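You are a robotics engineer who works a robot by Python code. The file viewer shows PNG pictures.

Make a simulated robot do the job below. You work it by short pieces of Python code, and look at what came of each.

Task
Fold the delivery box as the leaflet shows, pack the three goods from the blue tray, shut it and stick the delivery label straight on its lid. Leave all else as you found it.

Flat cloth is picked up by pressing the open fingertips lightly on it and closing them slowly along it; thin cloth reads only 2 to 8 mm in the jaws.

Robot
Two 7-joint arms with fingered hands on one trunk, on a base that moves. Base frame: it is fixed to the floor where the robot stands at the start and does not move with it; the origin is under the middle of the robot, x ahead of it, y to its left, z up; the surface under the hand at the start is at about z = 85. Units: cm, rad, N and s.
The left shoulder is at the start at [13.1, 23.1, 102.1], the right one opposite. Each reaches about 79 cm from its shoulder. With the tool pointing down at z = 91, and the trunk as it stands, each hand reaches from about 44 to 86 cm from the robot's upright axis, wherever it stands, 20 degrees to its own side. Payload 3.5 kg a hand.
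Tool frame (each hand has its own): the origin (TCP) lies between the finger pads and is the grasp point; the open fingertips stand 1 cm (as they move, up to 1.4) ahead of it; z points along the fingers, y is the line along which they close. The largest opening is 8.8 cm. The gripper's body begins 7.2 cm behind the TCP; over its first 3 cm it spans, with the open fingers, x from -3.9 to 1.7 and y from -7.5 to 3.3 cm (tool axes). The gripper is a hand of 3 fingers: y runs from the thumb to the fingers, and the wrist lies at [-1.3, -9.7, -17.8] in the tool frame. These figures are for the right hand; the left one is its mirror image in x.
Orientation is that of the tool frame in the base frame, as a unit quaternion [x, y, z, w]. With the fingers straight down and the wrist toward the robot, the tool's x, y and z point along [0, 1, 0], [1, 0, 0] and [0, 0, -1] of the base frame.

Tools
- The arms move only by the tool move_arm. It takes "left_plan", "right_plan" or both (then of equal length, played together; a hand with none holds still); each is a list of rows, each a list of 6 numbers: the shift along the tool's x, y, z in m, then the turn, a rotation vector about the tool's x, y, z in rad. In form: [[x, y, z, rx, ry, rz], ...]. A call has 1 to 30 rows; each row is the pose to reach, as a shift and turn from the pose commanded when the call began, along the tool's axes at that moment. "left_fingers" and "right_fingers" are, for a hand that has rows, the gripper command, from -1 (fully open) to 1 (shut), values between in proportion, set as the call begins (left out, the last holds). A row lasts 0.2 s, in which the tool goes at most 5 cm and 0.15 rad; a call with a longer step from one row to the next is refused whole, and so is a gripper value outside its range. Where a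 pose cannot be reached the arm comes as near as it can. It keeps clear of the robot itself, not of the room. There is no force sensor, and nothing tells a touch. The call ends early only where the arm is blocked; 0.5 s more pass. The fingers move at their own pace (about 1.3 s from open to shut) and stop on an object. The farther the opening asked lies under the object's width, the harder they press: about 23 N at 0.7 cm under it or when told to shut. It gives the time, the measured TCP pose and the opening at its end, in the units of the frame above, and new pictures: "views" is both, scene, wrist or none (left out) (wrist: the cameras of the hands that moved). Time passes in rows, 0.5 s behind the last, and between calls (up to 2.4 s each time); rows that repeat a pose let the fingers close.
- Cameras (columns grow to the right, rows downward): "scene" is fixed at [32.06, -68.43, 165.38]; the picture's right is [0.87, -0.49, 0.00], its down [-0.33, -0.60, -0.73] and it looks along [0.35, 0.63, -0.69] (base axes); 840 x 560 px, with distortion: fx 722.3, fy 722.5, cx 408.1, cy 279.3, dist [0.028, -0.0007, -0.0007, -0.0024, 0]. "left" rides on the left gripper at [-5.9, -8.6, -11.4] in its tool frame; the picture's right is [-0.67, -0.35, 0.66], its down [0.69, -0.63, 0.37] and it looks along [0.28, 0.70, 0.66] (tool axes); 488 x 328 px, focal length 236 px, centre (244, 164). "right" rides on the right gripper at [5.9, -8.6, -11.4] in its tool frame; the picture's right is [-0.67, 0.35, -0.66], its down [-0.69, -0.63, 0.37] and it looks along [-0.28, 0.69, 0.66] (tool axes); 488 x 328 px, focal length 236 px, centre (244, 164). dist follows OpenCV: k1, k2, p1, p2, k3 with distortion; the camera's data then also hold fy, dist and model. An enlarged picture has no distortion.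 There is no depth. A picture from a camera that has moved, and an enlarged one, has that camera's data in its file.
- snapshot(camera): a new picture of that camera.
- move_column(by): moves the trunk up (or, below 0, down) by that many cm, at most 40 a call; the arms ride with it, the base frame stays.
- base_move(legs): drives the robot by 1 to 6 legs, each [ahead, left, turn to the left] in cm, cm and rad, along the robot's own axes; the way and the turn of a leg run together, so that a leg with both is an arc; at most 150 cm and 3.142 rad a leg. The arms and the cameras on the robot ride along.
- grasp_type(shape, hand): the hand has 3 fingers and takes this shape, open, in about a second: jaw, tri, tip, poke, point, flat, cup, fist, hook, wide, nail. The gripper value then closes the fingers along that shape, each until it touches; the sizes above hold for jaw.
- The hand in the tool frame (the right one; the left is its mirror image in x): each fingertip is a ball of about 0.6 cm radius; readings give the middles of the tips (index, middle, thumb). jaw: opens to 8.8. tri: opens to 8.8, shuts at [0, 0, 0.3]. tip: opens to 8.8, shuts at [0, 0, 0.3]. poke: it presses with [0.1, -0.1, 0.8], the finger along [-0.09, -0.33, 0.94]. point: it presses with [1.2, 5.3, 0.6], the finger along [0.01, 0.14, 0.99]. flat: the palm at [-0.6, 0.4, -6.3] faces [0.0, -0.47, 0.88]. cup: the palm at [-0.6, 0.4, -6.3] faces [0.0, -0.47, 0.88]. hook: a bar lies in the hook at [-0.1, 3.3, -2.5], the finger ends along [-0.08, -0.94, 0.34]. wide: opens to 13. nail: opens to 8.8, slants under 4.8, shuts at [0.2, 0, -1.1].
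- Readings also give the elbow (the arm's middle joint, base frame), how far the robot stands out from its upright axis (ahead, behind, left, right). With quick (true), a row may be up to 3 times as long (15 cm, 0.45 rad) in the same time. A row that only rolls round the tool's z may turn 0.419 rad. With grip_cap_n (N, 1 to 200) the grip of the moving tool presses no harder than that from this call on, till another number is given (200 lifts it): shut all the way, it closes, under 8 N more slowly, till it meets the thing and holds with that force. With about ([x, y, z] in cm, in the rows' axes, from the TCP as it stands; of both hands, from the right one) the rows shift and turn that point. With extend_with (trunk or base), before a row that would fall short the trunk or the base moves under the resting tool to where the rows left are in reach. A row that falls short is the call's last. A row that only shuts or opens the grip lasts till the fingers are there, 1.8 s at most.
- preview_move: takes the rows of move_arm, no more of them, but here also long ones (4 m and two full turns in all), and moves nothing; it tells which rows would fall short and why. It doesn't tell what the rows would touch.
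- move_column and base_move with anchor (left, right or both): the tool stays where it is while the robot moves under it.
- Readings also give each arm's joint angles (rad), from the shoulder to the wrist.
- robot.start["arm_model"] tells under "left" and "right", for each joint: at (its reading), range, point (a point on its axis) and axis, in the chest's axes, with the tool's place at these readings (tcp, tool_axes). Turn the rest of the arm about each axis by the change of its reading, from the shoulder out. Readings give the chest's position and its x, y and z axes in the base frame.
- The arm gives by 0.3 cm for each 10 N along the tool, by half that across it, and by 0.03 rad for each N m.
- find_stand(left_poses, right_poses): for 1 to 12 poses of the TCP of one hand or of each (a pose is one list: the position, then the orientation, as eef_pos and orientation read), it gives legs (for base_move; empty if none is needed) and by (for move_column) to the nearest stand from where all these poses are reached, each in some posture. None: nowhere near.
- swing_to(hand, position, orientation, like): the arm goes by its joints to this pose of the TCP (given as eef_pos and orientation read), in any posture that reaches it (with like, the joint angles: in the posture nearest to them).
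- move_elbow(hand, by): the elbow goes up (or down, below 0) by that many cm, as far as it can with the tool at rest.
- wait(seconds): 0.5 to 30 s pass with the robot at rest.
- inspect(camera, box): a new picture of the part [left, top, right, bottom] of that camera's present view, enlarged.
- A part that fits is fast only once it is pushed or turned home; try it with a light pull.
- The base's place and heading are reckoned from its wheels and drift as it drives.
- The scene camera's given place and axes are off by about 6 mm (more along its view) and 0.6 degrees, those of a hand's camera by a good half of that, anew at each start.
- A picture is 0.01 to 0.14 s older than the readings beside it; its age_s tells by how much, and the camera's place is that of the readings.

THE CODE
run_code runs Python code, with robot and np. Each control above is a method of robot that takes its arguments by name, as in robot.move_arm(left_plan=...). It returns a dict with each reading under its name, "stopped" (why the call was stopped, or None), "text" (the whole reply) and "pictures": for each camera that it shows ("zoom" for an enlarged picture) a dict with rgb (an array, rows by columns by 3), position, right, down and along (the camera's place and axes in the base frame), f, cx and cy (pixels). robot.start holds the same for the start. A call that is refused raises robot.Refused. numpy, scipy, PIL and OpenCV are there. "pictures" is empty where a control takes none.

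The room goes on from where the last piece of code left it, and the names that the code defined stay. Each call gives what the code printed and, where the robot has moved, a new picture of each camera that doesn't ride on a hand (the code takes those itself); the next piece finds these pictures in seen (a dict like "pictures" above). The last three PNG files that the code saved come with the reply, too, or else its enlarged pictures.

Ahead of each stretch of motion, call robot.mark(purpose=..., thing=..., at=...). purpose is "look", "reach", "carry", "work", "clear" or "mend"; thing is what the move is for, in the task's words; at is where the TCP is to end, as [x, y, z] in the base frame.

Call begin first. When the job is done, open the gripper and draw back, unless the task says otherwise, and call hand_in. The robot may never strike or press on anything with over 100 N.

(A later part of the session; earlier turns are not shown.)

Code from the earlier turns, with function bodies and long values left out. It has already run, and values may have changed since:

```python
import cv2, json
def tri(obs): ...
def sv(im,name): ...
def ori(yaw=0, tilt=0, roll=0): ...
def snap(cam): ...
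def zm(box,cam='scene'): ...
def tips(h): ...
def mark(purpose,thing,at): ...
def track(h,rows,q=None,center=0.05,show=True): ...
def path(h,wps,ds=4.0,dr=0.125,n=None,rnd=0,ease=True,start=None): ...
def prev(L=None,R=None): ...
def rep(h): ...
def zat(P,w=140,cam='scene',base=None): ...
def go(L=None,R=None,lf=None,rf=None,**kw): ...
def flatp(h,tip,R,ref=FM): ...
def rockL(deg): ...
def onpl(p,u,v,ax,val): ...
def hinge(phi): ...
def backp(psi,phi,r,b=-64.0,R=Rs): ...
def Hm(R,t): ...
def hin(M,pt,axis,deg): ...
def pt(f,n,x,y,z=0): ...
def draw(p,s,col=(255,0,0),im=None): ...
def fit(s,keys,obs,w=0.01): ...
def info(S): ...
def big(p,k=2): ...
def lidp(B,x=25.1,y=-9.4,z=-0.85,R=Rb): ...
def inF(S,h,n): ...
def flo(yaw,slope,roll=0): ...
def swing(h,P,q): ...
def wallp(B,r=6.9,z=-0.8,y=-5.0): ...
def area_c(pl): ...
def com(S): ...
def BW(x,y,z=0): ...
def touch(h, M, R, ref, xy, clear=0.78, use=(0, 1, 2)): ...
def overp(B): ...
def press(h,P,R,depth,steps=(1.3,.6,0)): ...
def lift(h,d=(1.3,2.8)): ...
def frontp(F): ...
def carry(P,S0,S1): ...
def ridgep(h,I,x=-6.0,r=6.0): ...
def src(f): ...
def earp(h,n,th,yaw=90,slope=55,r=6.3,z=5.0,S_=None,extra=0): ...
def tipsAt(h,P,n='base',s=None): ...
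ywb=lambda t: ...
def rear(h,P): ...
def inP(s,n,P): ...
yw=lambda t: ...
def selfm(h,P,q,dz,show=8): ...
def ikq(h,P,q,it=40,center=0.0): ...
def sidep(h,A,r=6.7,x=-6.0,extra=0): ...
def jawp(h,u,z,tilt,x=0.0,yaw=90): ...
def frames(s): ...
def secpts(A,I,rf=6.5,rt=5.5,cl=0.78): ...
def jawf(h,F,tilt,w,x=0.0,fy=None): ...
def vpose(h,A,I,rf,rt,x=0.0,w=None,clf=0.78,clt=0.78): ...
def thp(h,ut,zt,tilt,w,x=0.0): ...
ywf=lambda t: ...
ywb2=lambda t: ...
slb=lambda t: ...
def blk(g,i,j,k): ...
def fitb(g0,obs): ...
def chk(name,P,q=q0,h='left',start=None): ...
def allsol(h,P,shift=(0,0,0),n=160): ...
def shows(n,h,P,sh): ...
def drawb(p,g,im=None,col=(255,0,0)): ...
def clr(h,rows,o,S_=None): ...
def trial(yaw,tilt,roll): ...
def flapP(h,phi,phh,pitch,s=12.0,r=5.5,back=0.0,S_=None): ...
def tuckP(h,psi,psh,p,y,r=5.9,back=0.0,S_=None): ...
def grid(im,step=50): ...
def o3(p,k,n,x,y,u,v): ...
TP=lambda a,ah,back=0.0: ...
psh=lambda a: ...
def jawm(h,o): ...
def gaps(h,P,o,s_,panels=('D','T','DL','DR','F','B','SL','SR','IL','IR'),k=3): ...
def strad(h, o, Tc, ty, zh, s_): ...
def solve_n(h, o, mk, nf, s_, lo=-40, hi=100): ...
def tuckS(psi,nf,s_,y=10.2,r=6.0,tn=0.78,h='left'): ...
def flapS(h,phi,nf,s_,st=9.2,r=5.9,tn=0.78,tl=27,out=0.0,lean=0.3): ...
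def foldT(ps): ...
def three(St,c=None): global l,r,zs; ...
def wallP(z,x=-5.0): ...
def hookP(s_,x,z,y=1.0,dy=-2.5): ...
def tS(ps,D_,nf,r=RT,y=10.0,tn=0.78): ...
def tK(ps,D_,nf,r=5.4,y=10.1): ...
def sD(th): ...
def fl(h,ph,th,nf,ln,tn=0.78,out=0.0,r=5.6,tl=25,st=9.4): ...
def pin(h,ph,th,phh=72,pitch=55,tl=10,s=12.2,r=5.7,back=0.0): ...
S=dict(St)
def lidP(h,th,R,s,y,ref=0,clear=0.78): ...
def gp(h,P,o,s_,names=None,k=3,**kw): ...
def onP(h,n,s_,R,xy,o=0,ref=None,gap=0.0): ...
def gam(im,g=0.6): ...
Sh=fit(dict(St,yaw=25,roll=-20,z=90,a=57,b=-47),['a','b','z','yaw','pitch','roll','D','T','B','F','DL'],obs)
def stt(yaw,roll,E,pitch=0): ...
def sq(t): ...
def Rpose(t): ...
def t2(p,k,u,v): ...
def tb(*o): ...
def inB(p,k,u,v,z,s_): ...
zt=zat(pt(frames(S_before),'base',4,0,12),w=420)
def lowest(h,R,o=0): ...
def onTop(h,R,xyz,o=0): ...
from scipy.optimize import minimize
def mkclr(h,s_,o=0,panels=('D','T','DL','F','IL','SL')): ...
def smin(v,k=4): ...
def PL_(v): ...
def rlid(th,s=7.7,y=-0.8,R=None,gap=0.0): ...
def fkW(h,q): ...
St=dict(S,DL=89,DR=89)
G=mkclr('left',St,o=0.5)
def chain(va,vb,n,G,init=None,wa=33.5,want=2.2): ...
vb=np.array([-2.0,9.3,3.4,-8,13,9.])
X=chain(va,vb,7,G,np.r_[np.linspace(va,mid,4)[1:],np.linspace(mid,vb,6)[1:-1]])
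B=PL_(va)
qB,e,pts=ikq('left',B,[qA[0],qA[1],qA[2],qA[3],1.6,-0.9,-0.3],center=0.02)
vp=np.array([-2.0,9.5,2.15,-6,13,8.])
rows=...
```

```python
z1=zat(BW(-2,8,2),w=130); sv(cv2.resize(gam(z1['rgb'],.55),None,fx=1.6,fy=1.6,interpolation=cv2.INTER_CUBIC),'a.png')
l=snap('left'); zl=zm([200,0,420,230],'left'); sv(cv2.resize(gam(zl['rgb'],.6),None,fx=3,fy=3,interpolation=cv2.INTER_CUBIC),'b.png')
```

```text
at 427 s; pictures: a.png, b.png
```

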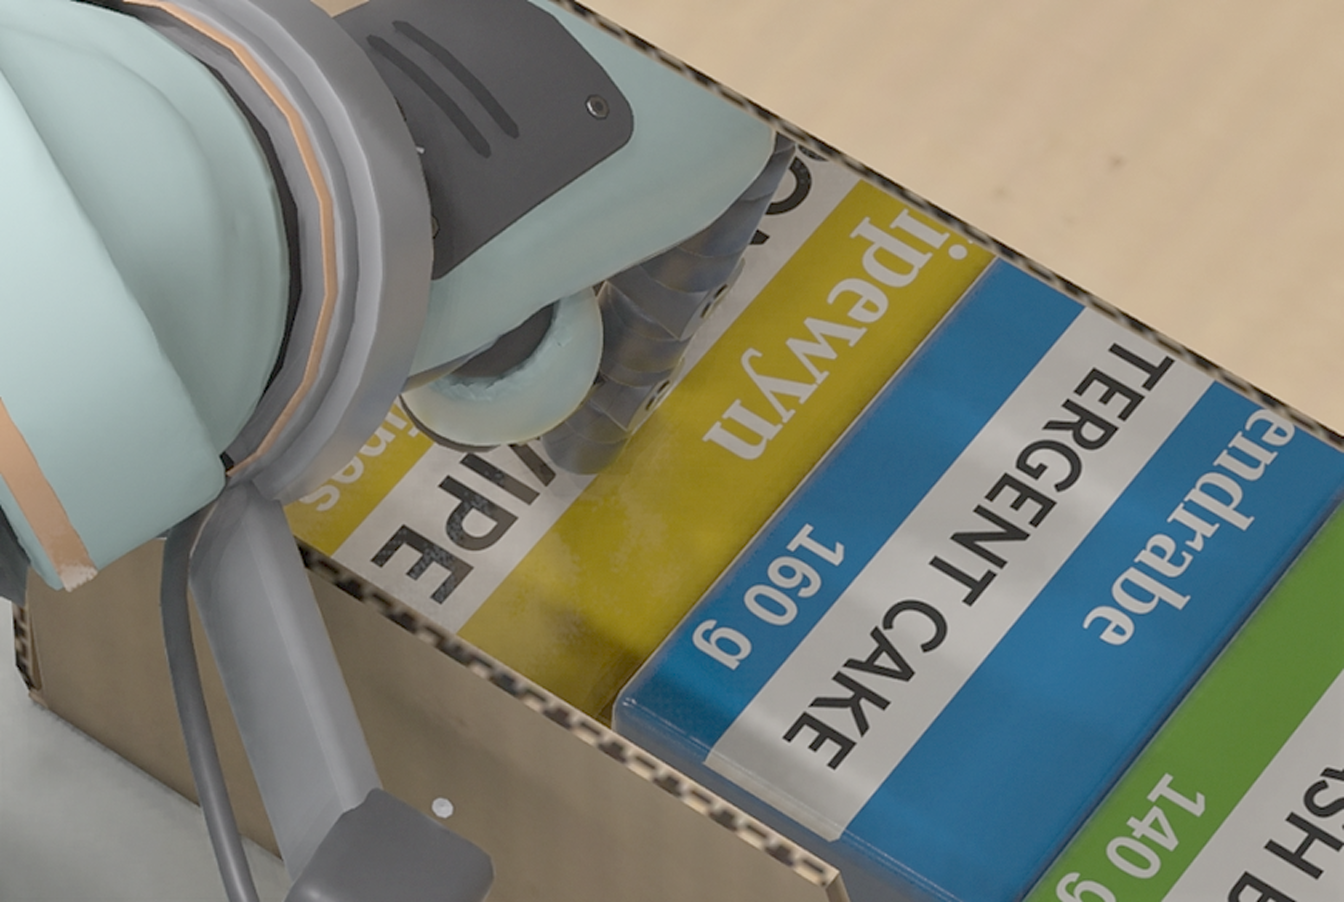

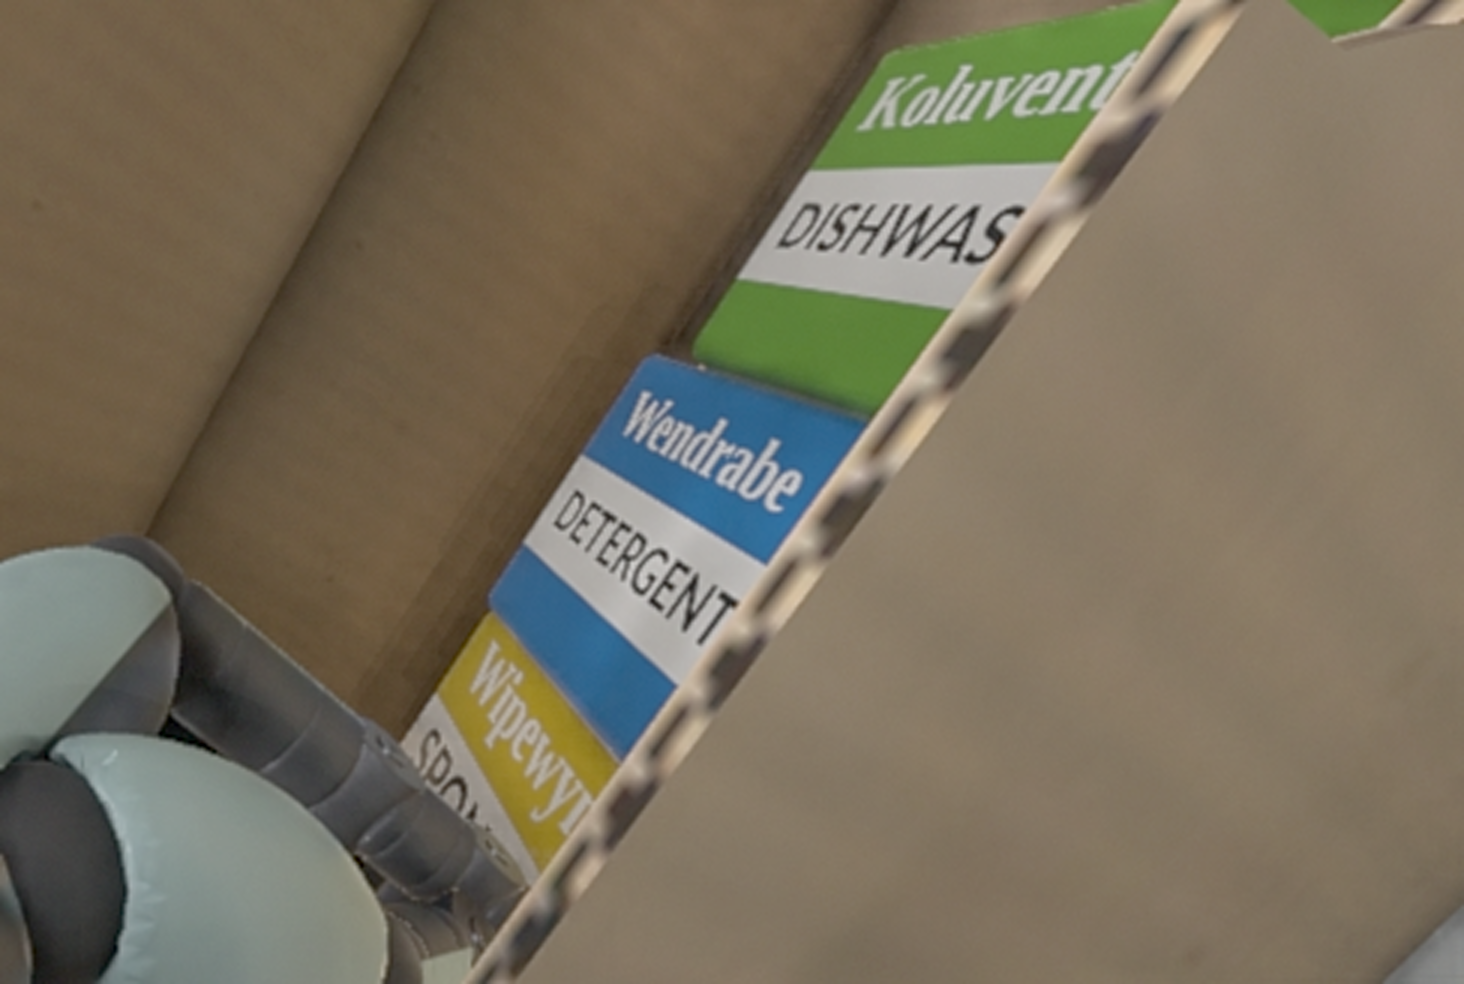

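```python
def tb(*o):
    P=tri(list(o)); P=P[0] if isinstance(P,tuple) else P
    return np.round((np.linalg.inv(frames(S)['base'])@np.r_[P,1])[:3],2)
print('i dot',tb(t2(z1,1.6,957,252),t2(zl,3,521,686)))
print('p foot',tb(t2(z1,1.6,860,237),t2(zl,3,484,727)))
print('y foot',tb(t2(z1,1.6,748,360),t2(zl,3,542,803)))
print('cake T of DETERGENT',tb(t2(z1,1.6,1168,365),t2(zl,3,613,528)))
print(np.round(tips('left')-BW(0,0,0),2))
```

```text
i dot [3.6  7.45 1.08]
p foot [2.43 8.23 1.93]
y foot [0.09 8.34 1.57]
cake T of DETERGENT [3.47 4.03 1.43]
[[-2.53  8.93  1.84]
 [-1.63 10.21  2.02]
 [-2.01  9.63  2.17]]
at 427 s; pictures: none, as the robot has not moved
```

```python
v1=vp.copy(); v1[2]=1.85
rows=[PL_(np.r_[vp[:2],2.0,vp[3:]]),PL_(v1),PL_(v1)]+[PL_(v1+[0,-dy,0,0,0,0]) for dy in (0.3,0.8,1.4,2.0,2.5,2.8)]
print(min(G(x,1)[0] for x in rows))
go(L=rows)
print([inP(S,'base',t).tolist() for t in tips('left')])
three(St)
```

```text
(1.0, 'F', 'ring')
left tcp [ 51.48 -44.89  87.38] off [0.04 0.08 0.36] rot [ 0.3 -0.4  0. ] w 0.0 q [ 1.76  0.89 -1.21  2.02  1.33 -1.88  1.94] elbow [ 33. -16. 102.]
   tips [[50.84, -45.14, 87.23], [52.07, -43.82, 87.3], [51.72, -44.41, 87.47]] tool [[-0.33, -0.62, -0.04], [1.1, 0.41, 0.35], [0.51, 0.19, 0.03]]
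[[-2.6, 6.5, 2.1], [-1.3, 7.8, 2.1], [-1.7, 7.3, 2.3]]
at 429 s; pictures: scene, a.png, b.png, c.png
```

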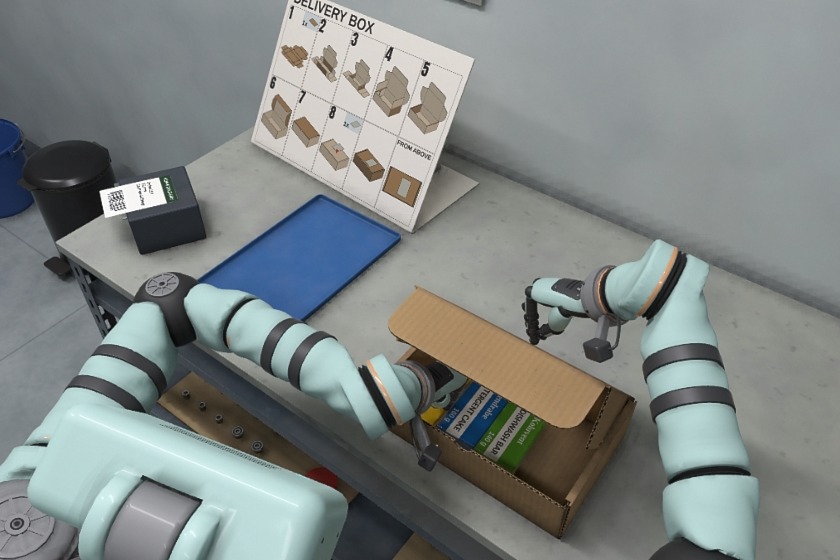

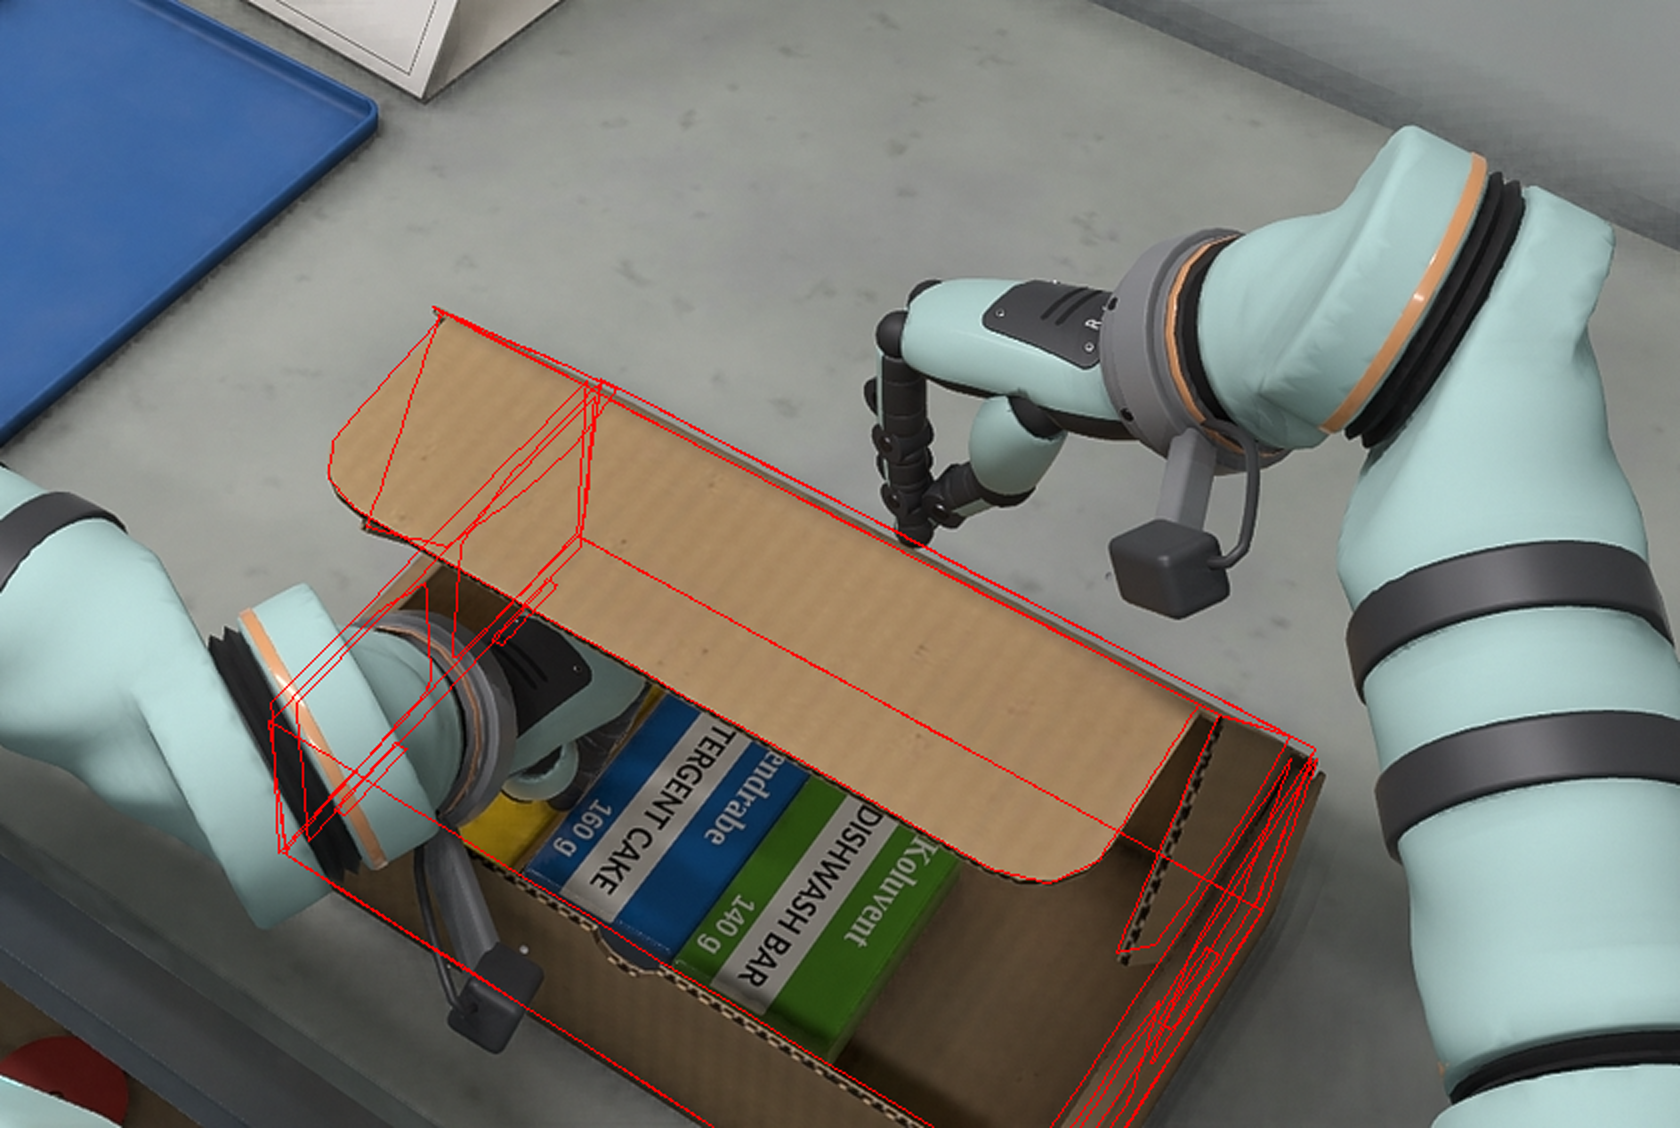

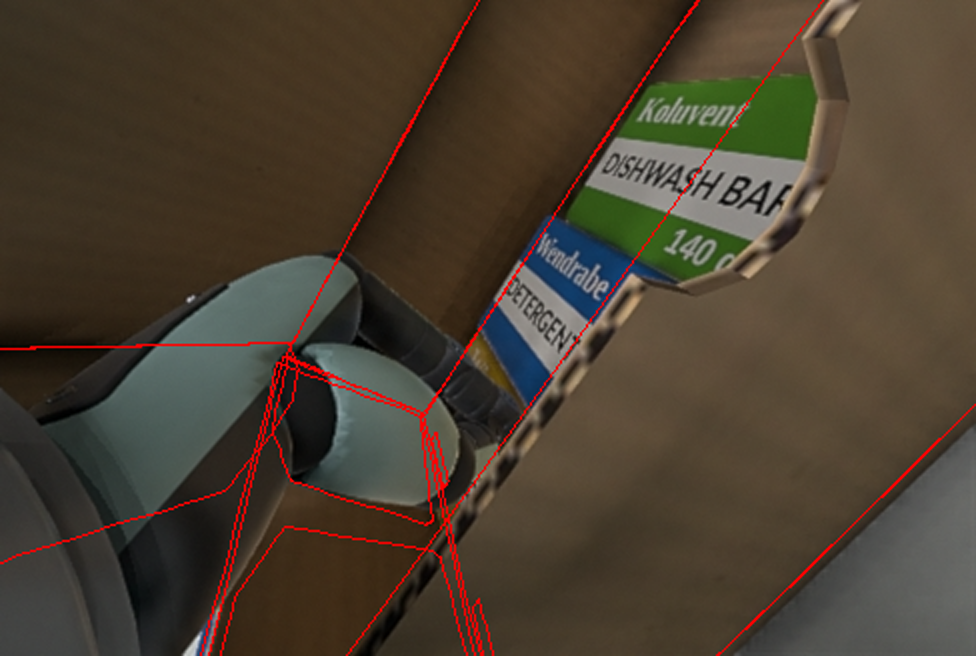

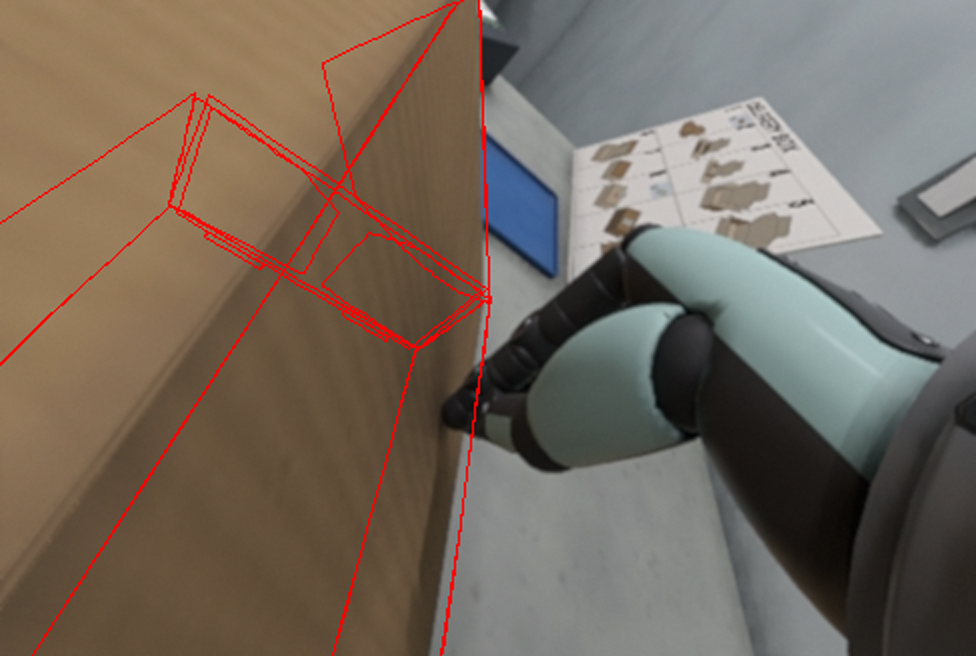

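```python
z2=zat(BW(-2,8,2),w=130); sv(cv2.resize(gam(z2['rgb'],.55),None,fx=1.6,fy=1.6,interpolation=cv2.INTER_CUBIC),'a.png')
l=snap('left'); zl2=zm([190,100,320,230],'left'); sv(cv2.resize(gam(zl2['rgb'],.5),None,fx=3,fy=3,interpolation=cv2.INTER_CUBIC),'b.png')
```

```text
at 429 s; pictures: a.png, b.png
```

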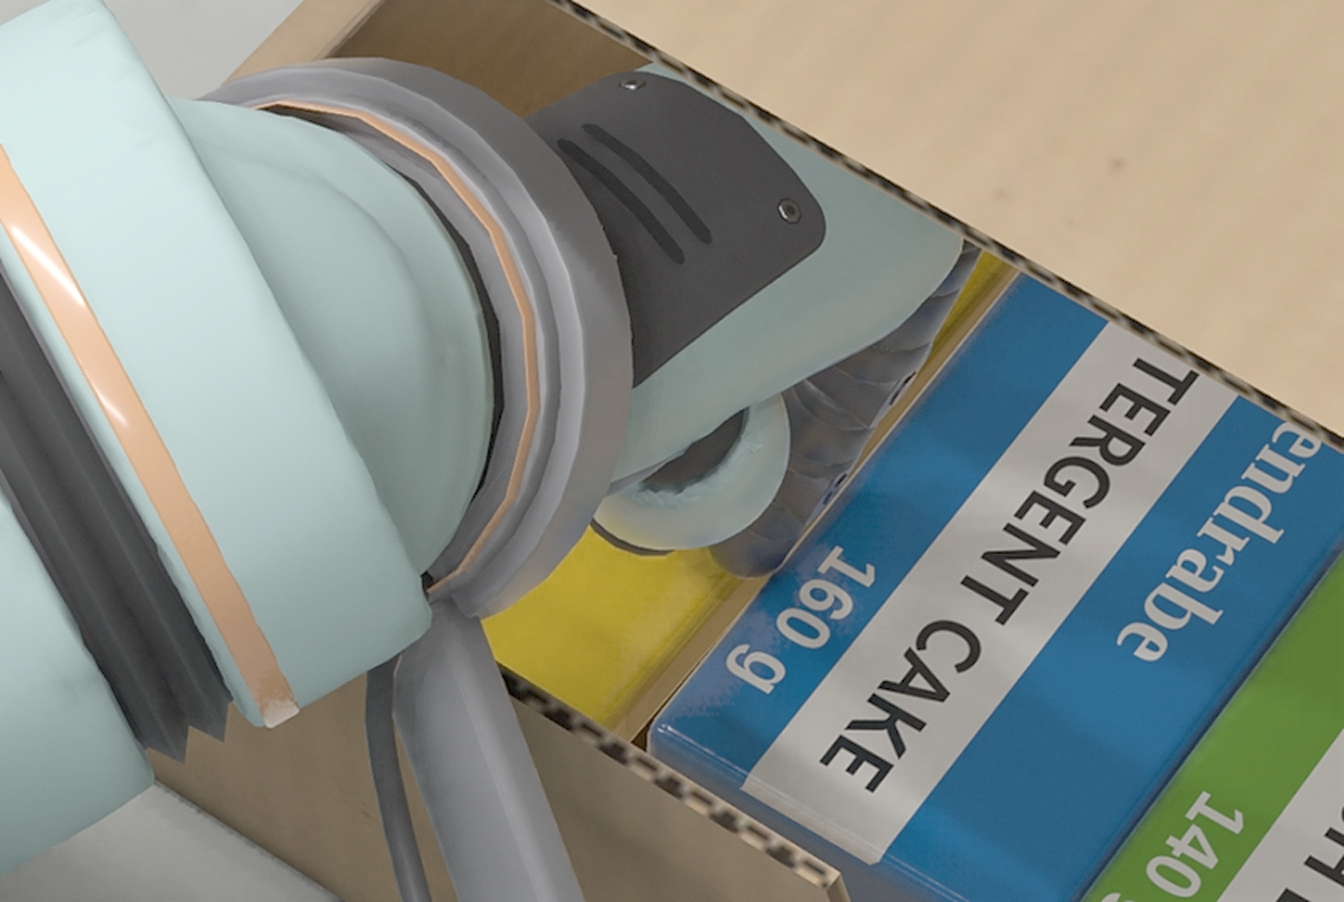

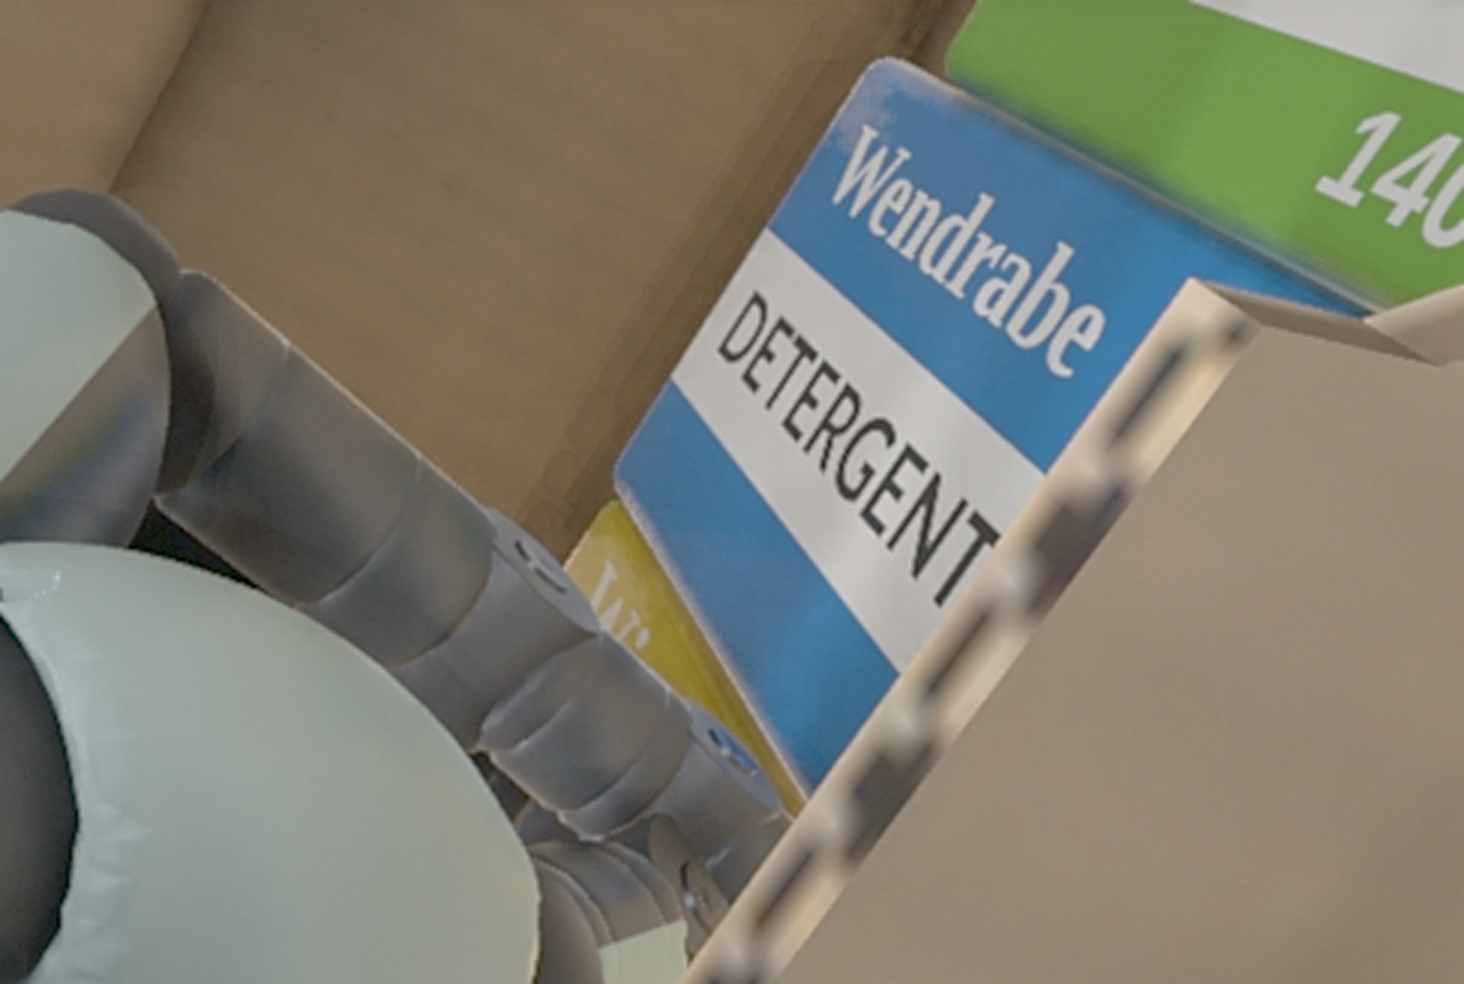

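```python
def V(y,z,x=-2.0): return PL_(np.r_[x,y,z,vp[3:]])
rows=[V(6.7,2.25),V(6.3,2.35),V(5.6,2.35),V(4.9,2.35),V(4.3,2.35),V(4.1,2.4),V(4.6,3.0),V(6.2,3.3),V(8.2,3.3),V(9.8,3.1),V(10.3,2.6),V(10.3,2.2),V(10.3,1.95),V(10.3,1.95)]
print([G(x,1)[0] for x in rows[::2]])
go(L=rows)
print([inP(S,'base',t).tolist() for t in tips('left')])
z3=zat(BW(-2,8,2),w=130); sv(cv2.resize(gam(z3['rgb'],.55),None,fx=1.6,fy=1.6,interpolation=cv2.INTER_CUBIC),'a.png')
l=snap('left'); sv(cv2.resize(gam(l['rgb']),None,fx=3,fy=3,interpolation=cv2.INTER_CUBIC),'b.png')
```

```text
[(1.4, 'F', 'ring'), (1.4, 'F', 'ring'), (1.4, 'F', 'ring'), (1.9, 'F', 'ring'), (2.0, 'T', 'wrist'), (1.1, 'IL', 'M0'), (1.1, 'IL', 'M0')]
left tcp [ 51.4  -41.68  87.34] off [ 0.01 -0.31  0.22] rot [ 0.  -0.3 -0.3] w 0.0 q [ 1.71  1.   -1.17  2.09  1.31 -1.83  1.87] elbow [ 31. -13. 102.]
   tips [[50.67, -41.94, 87.26], [52.0, -40.62, 87.25], [51.65, -41.2, 87.43]] tool [[-0.34, -0.69, -0.13], [1.1, 0.41, 0.35], [0.51, 0.19, 0.03]]
[[-2.7, 9.7, 2.1], [-1.4, 11.0, 2.1], [-1.7, 10.5, 2.3]]
at 432 s; pictures: scene, a.png, b.png
```

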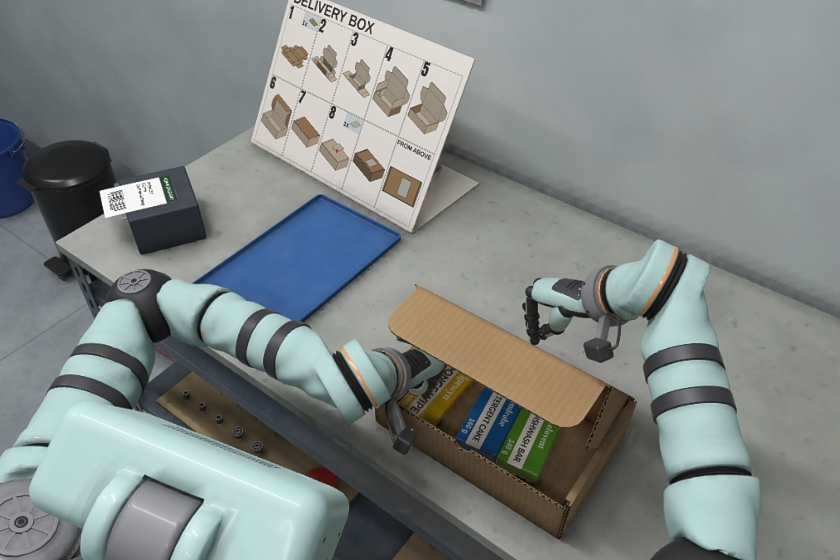

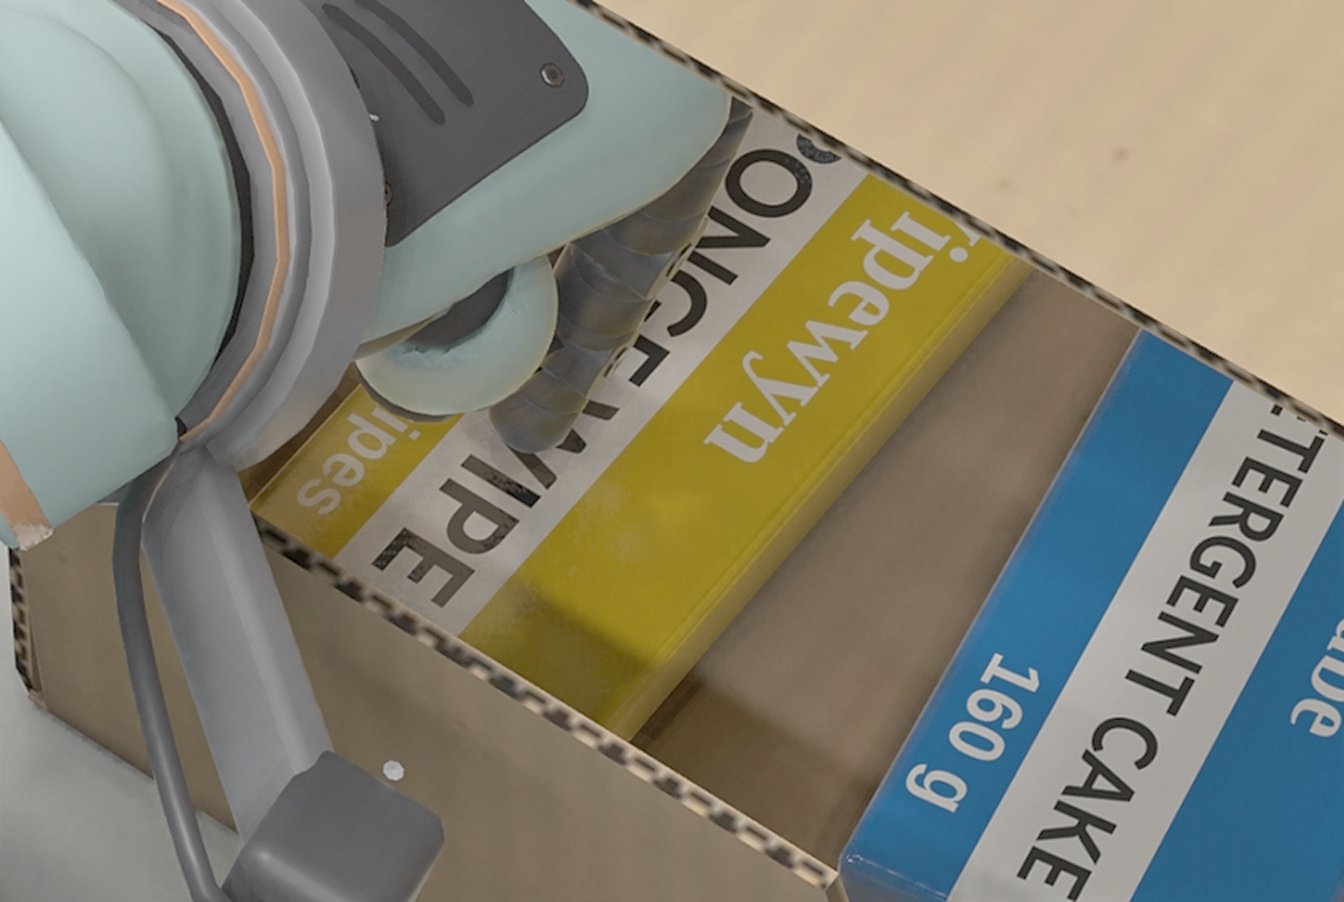

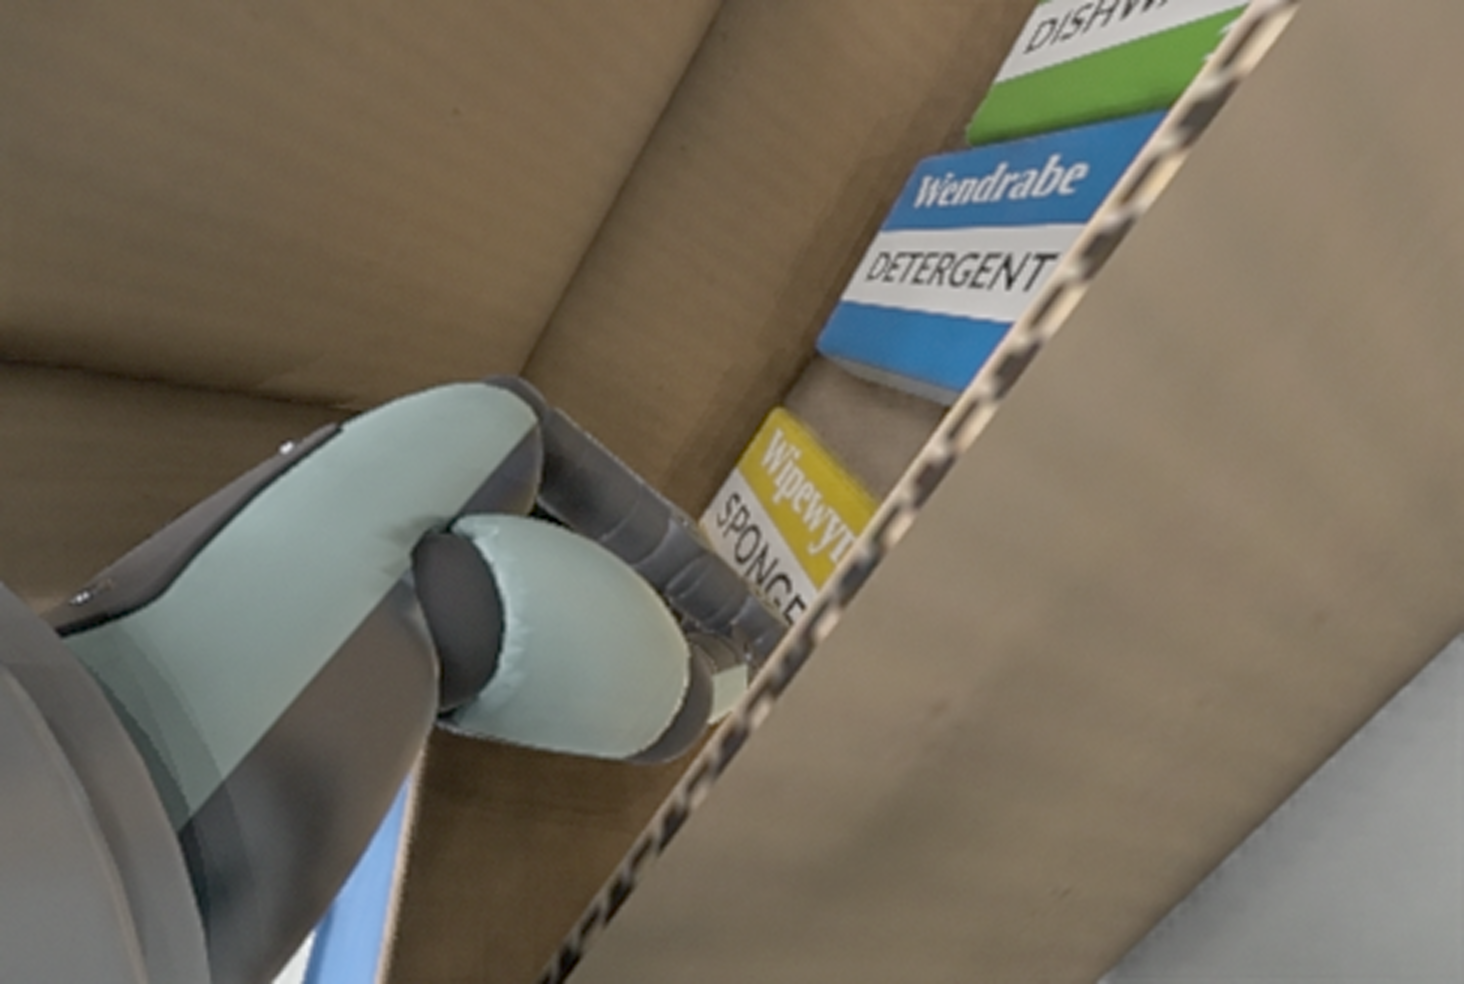

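```python
go(L=[V(10.3-dy,1.9) for dy in (0.2,0.6,1.1,1.6,2.0,2.3)])
print([inP(S,'base',t).tolist() for t in tips('left')])
z4=zat(BW(-2,8,2),w=130); sv(cv2.resize(gam(z4['rgb'],.55),None,fx=1.6,fy=1.6,interpolation=cv2.INTER_CUBIC),'a.png')
l=snap('left'); sv(cv2.resize(gam(l['rgb']),None,fx=3,fy=3,interpolation=cv2.INTER_CUBIC),'b.png')
```

```text
left tcp [ 51.38 -43.67  87.32] off [-0.05  0.01  0.25] rot [ 0.1 -0.2 -0.1] w 0.0 q [ 1.73  0.93 -1.18  2.05  1.32 -1.87  1.92] elbow [ 32. -15. 102.]
   tips [[50.64, -43.92, 87.24], [51.97, -42.6, 87.23], [51.62, -43.19, 87.41]] tool [[-0.34, -0.69, -0.13], [1.1, 0.41, 0.35], [0.51, 0.19, 0.03]]
[[-2.8, 7.8, 2.1], [-1.4, 9.1, 2.1], [-1.8, 8.5, 2.2]]
at 433 s; pictures: scene, a.png, b.png
```

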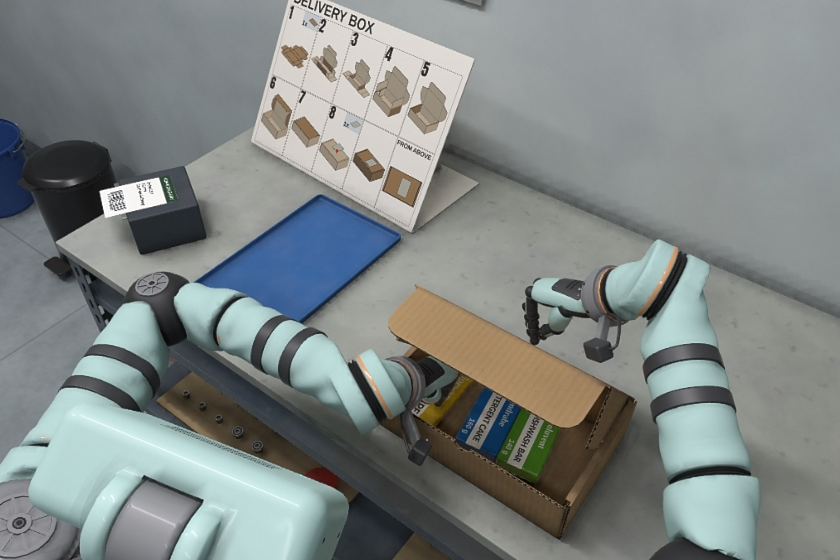

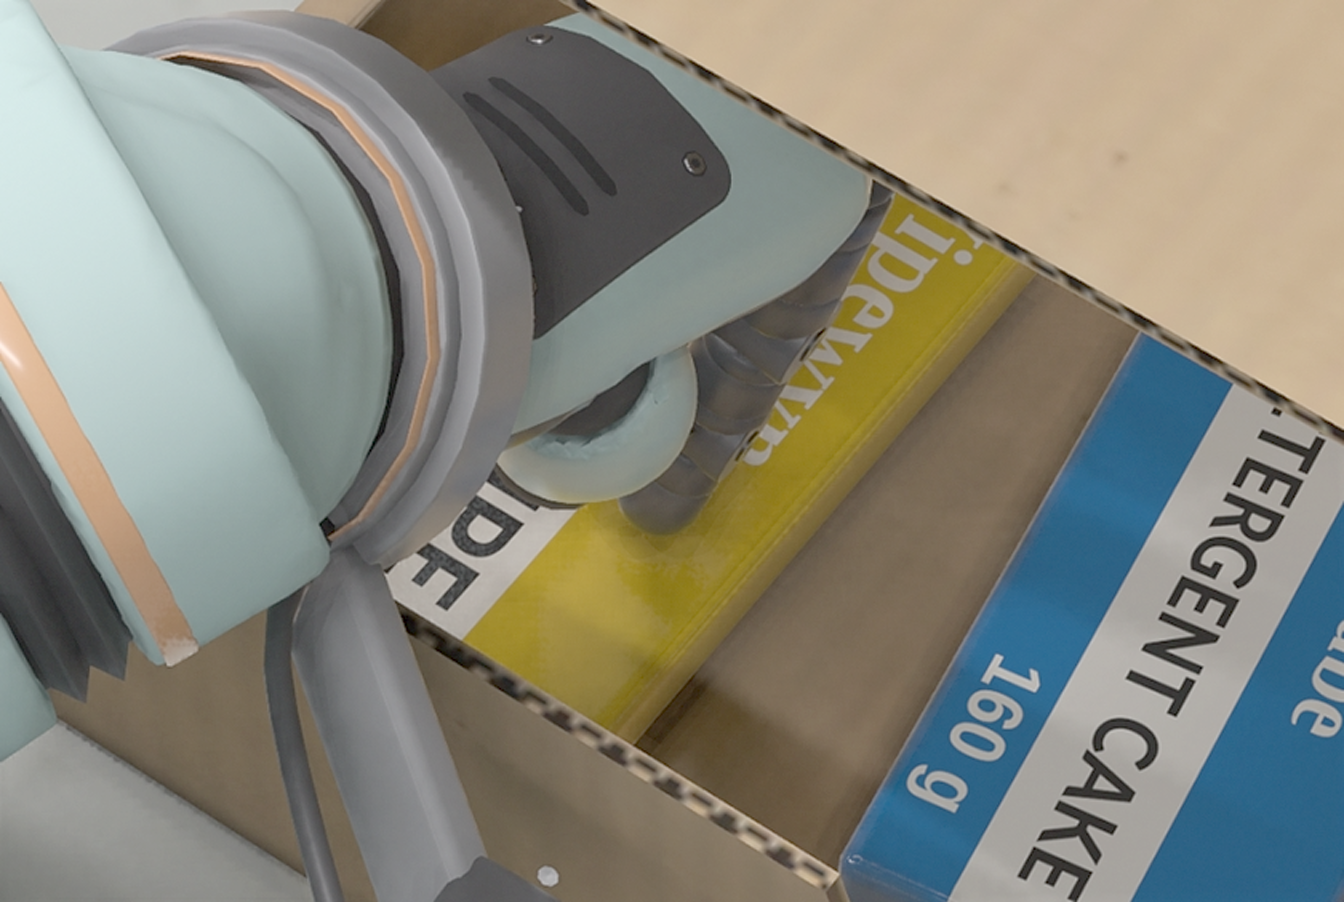

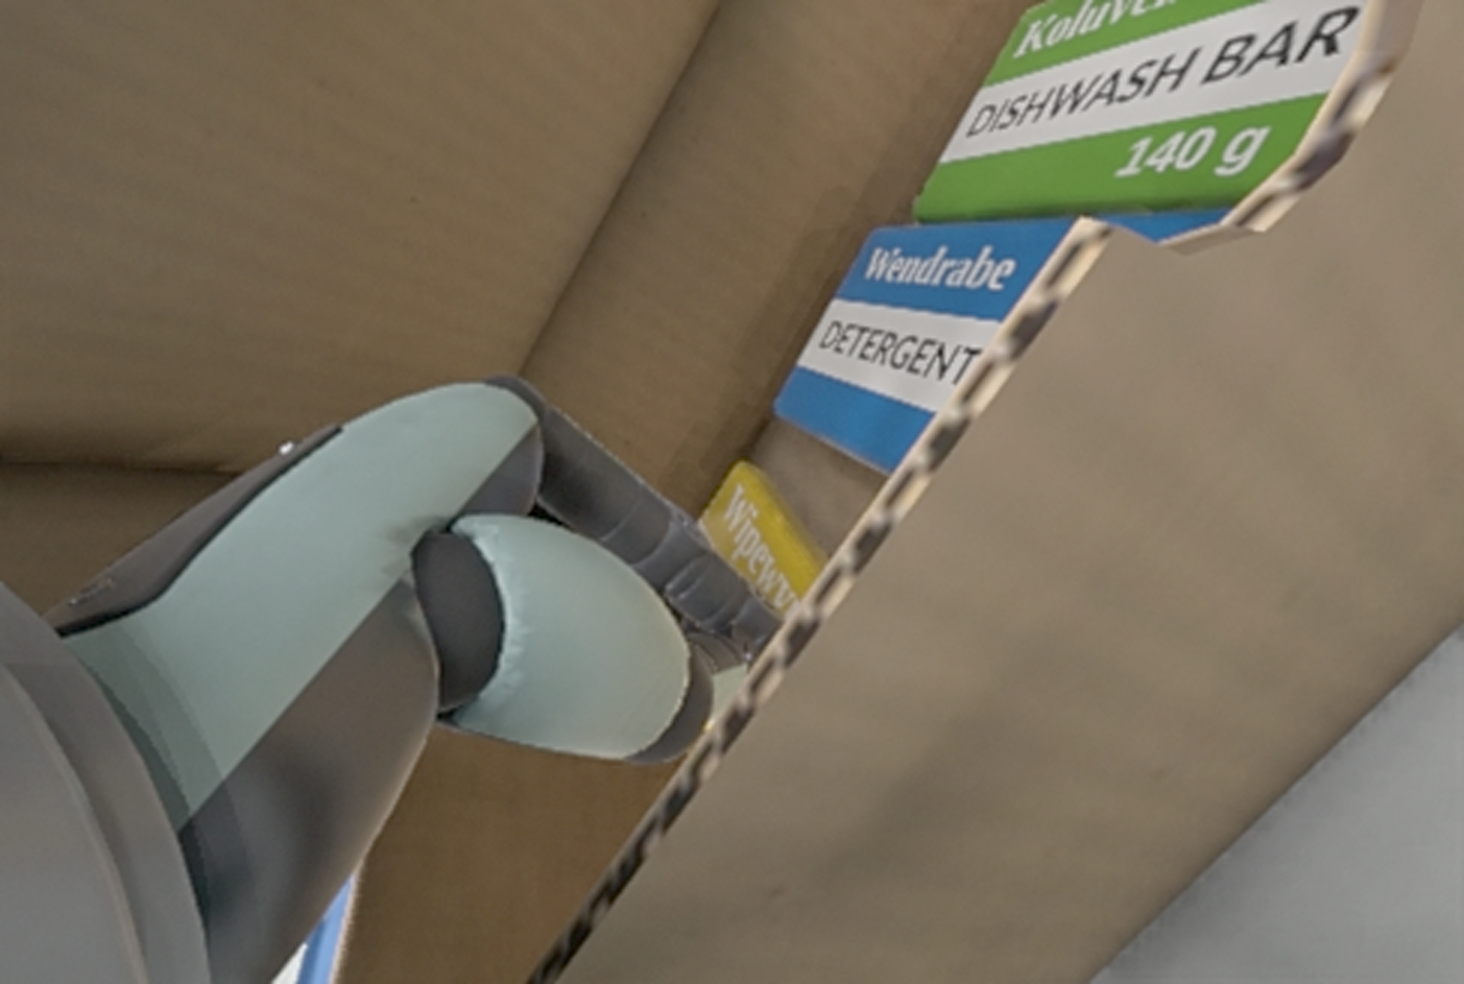

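```python
print('E end',inB(z3,1.6,441,603,1.5,S),inB(z3,1.6,376,566,1.5,S))
print('S start (tilted pic)',inB(zt,2,570,519,1.5,Sh),'rear',inB(zt,2,575,503,1.5,Sh))
print('right top edge',inB(z4,1.6,1003,256,1.5,S),inB(z4,1.6,605,722,1.5,S),'right bottom',inB(z4,1.6,1035,272,0.1,S),inB(z4,1.6,640,742,0.1,S))
print('left top edge',inB(z3,1.6,252,510,1.4,S),inB(z3,1.6,360,385,1.4,S))
print('L cam: rear right',inB(l,3,742,462,1.5,S),'cake rear left',inB(l,3,777,410,2.1,S),'cake FL',inB(z4,1.6,848,862,2.1,S))
Go=mkclr('left',St,o=8.8); TO=jawm('left',8.8)[2]; print(TO)
def TP(x,y,z,yaw,tilt,roll,T=TO):
    R=ori(yaw,tilt,roll); return BW(x,y,z)-R@T,R
for xt in (-7.3,-7.6):
  for y0 in (-40,-15,10):
    so=minimize(lambda v:-smin(Go(TP(xt,7.9,1.35,*v)),6),[y0,8,0],method='Nelder-Mead',options=dict(xatol=.3,fatol=.005,initial_simplex=np.array([[y0,8,0],[y0+10,8,0],[y0,14,0],[y0,8,10]])))
    print(xt,np.round(so.x),Go(TP(xt,7.9,1.35,*so.x),1))
for v in ([0,6,0],[0,9,0],[-10,8,5],[-20,8,5],[-20,10,0],[-30,10,0],[-30,12,-5]): print(v,Go(TP(-7.5,7.9,1.35,*v),1))
```

```text
E end [-5.4  9.4  1.5] [-5.4 10.4  1.5]
S start (tilted pic) [ 5.7 10.4  1.5] rear [ 6.4 10.2  1.5]
right top edge [3.6 6.7 1.5] [-5.6  6.6  1.5] right bottom [4.6 6.7 0.1] [-4.8  6.6  0.1]
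left top edge [-5.6 12.2  1.4] [-3.2 12.3  1.4]
L cam: rear right [5.6 6.7 1.5] cake rear left [4.3 4.6 2.1] cake FL [-5.9  2.8  2.1]
[-0.   -5.    0.25]
-7.3 [-28.   9.  -9.] [(0.4, 'F', 'T1'), (0.4, 'F', 'T1h'), (0.5, 'F', 'T2')]
-7.3 [  7.   4. -10.] [(0.3, 'F', 'T1'), (0.4, 'F', 'T1h'), (0.5, 'F', 'T2')]
-7.3 [17.  9. 12.] [(0.3, 'F', 'T1'), (0.4, 'F', 'T1h'), (0.5, 'F', 'T2')]
-7.6 [-29.   8. -10.] [(0.2, 'F', 'T1'), (0.3, 'F', 'T1h'), (0.4, 'F', 'T2')]
-7.6 [  7.   1. -13.] [(0.1, 'F', 'T1'), (0.2, 'F', 'T1h'), (0.4, 'F', 'T2')]
-7.6 [18.  9. 14.] [(0.1, 'F', 'T1'), (0.2, 'F', 'T1h'), (0.3, 'T', 'wrist')]
[0, 6, 0] [(0.1, 'F', 'T1'), (0.2, 'F', 'T1h'), (0.2, 'F', 'T2')]
[0, 9, 0] [(-0.0, 'F', 'T1'), (0.0, 'F', 'T1h'), (0.0, 'F', 'T2')]
[-10, 8, 5] [(0.0, 'F', 'T1'), (0.0, 'F', 'T1h'), (0.0, 'F', 'T2')]
[-20, 8, 5] [(-0.0, 'F', 'T2'), (-0.0, 'F', 'T1h'), (0.0, 'F', 'T1')]
[-20, 10, 0] [(-0.1, 'F', 'T2'), (-0.0, 'F', 'T1h'), (0.0, 'F', 'T1')]
[-30, 10, 0] [(-0.0, 'F', 'T2'), (0.0, 'F', 'T1h'), (0.1, 'F', 'T1')]
[-30, 12, -5] [(0.0, 'F', 'T2'), (0.1, 'F', 'T1h'), (0.1, 'F', 'T1')]
at 433 s; pictures: none, as the robot has not moved
```

```python
for xt,yt in ((-7.1,7.5),(-5.8,6.6),(-4.3,5.2)):
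    for yaw in (-18,-8,0):
        so=minimize(lambda v:-smin(Go(TP(xt,yt,1.25,yaw,*v)),3),[8,0],method='Nelder-Mead',options=dict(xatol=.3,fatol=.005,initial_simplex=np.array([[8,0],[14,0],[8,10]])))
        P=TP(xt,yt,1.25,yaw,*so.x); print(xt,yaw,np.round(so.x),Go(P,1),np.round(inP(S,'base',P[0]),1),'fingers',inP(S,'base',P[0]+P[1]@jawm('left',8.8)[0]))
```

```text
-7.1 -18 [10. -7.] [(0.5, 'F', 'T1'), (0.5, 'F', 'T1h'), (0.5, 'F', 'T2')] [-2.4  6.1  2.3] fingers [2.1 4.  2.9]
-7.1 -8 [ 8. -8.] [(0.5, 'F', 'T1'), (0.5, 'F', 'T1h'), (0.6, 'F', 'T2')] [-2.2  6.9  2.2] fingers [2.6 5.7 2.6]
-7.1 0 [ 8. -2.] [(0.4, 'F', 'T1'), (0.5, 'F', 'T1h'), (0.5, 'F', 'T2')] [-2.2  7.5  2.2] fingers [2.8 6.9 2.5]
-5.8 -18 [13. 10.] [(1.1, 'F', 'ring'), (1.2, 'F', 'T2'), (1.4, 'F', 'T1h')] [-1.3  4.8  2.6] fingers [3.1 2.6 3.4]
-5.8 -8 [14.  6.] [(1.1, 'F', 'ring'), (1.3, 'F', 'T2'), (1.4, 'F', 'ring')] [-1.1  5.7  2.7] fingers [3.7 4.4 3.5]
-5.8 0 [14.  3.] [(1.1, 'F', 'ring'), (1.3, 'F', 'ring'), (1.4, 'F', 'T2')] [-1.   6.5  2.7] fingers [3.9 5.9 3.5]
-4.3 -18 [17.  8.] [(0.7, 'F', 'ring'), (0.9, 'T', 'wrist'), (1.0, 'F', 'ring')] [0.1 3.5 3. ] fingers [4.5 1.3 4. ]
-4.3 -8 [17.  4.] [(0.7, 'F', 'ring'), (1.0, 'T', 'wrist'), (1.2, 'F', 'ring')] [0.3 4.4 3. ] fingers [5.1 3.1 4.1]
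-4.3 0 [37.  5.] [(0.8, 'F', 'flange'), (0.9, 'F', 'ring'), (1.0, 'F', 'T3')] [-0.5  4.9  4.4] fingers [3.7 4.1 7.1]
at 433 s; pictures: none, as the robot has not moved
```

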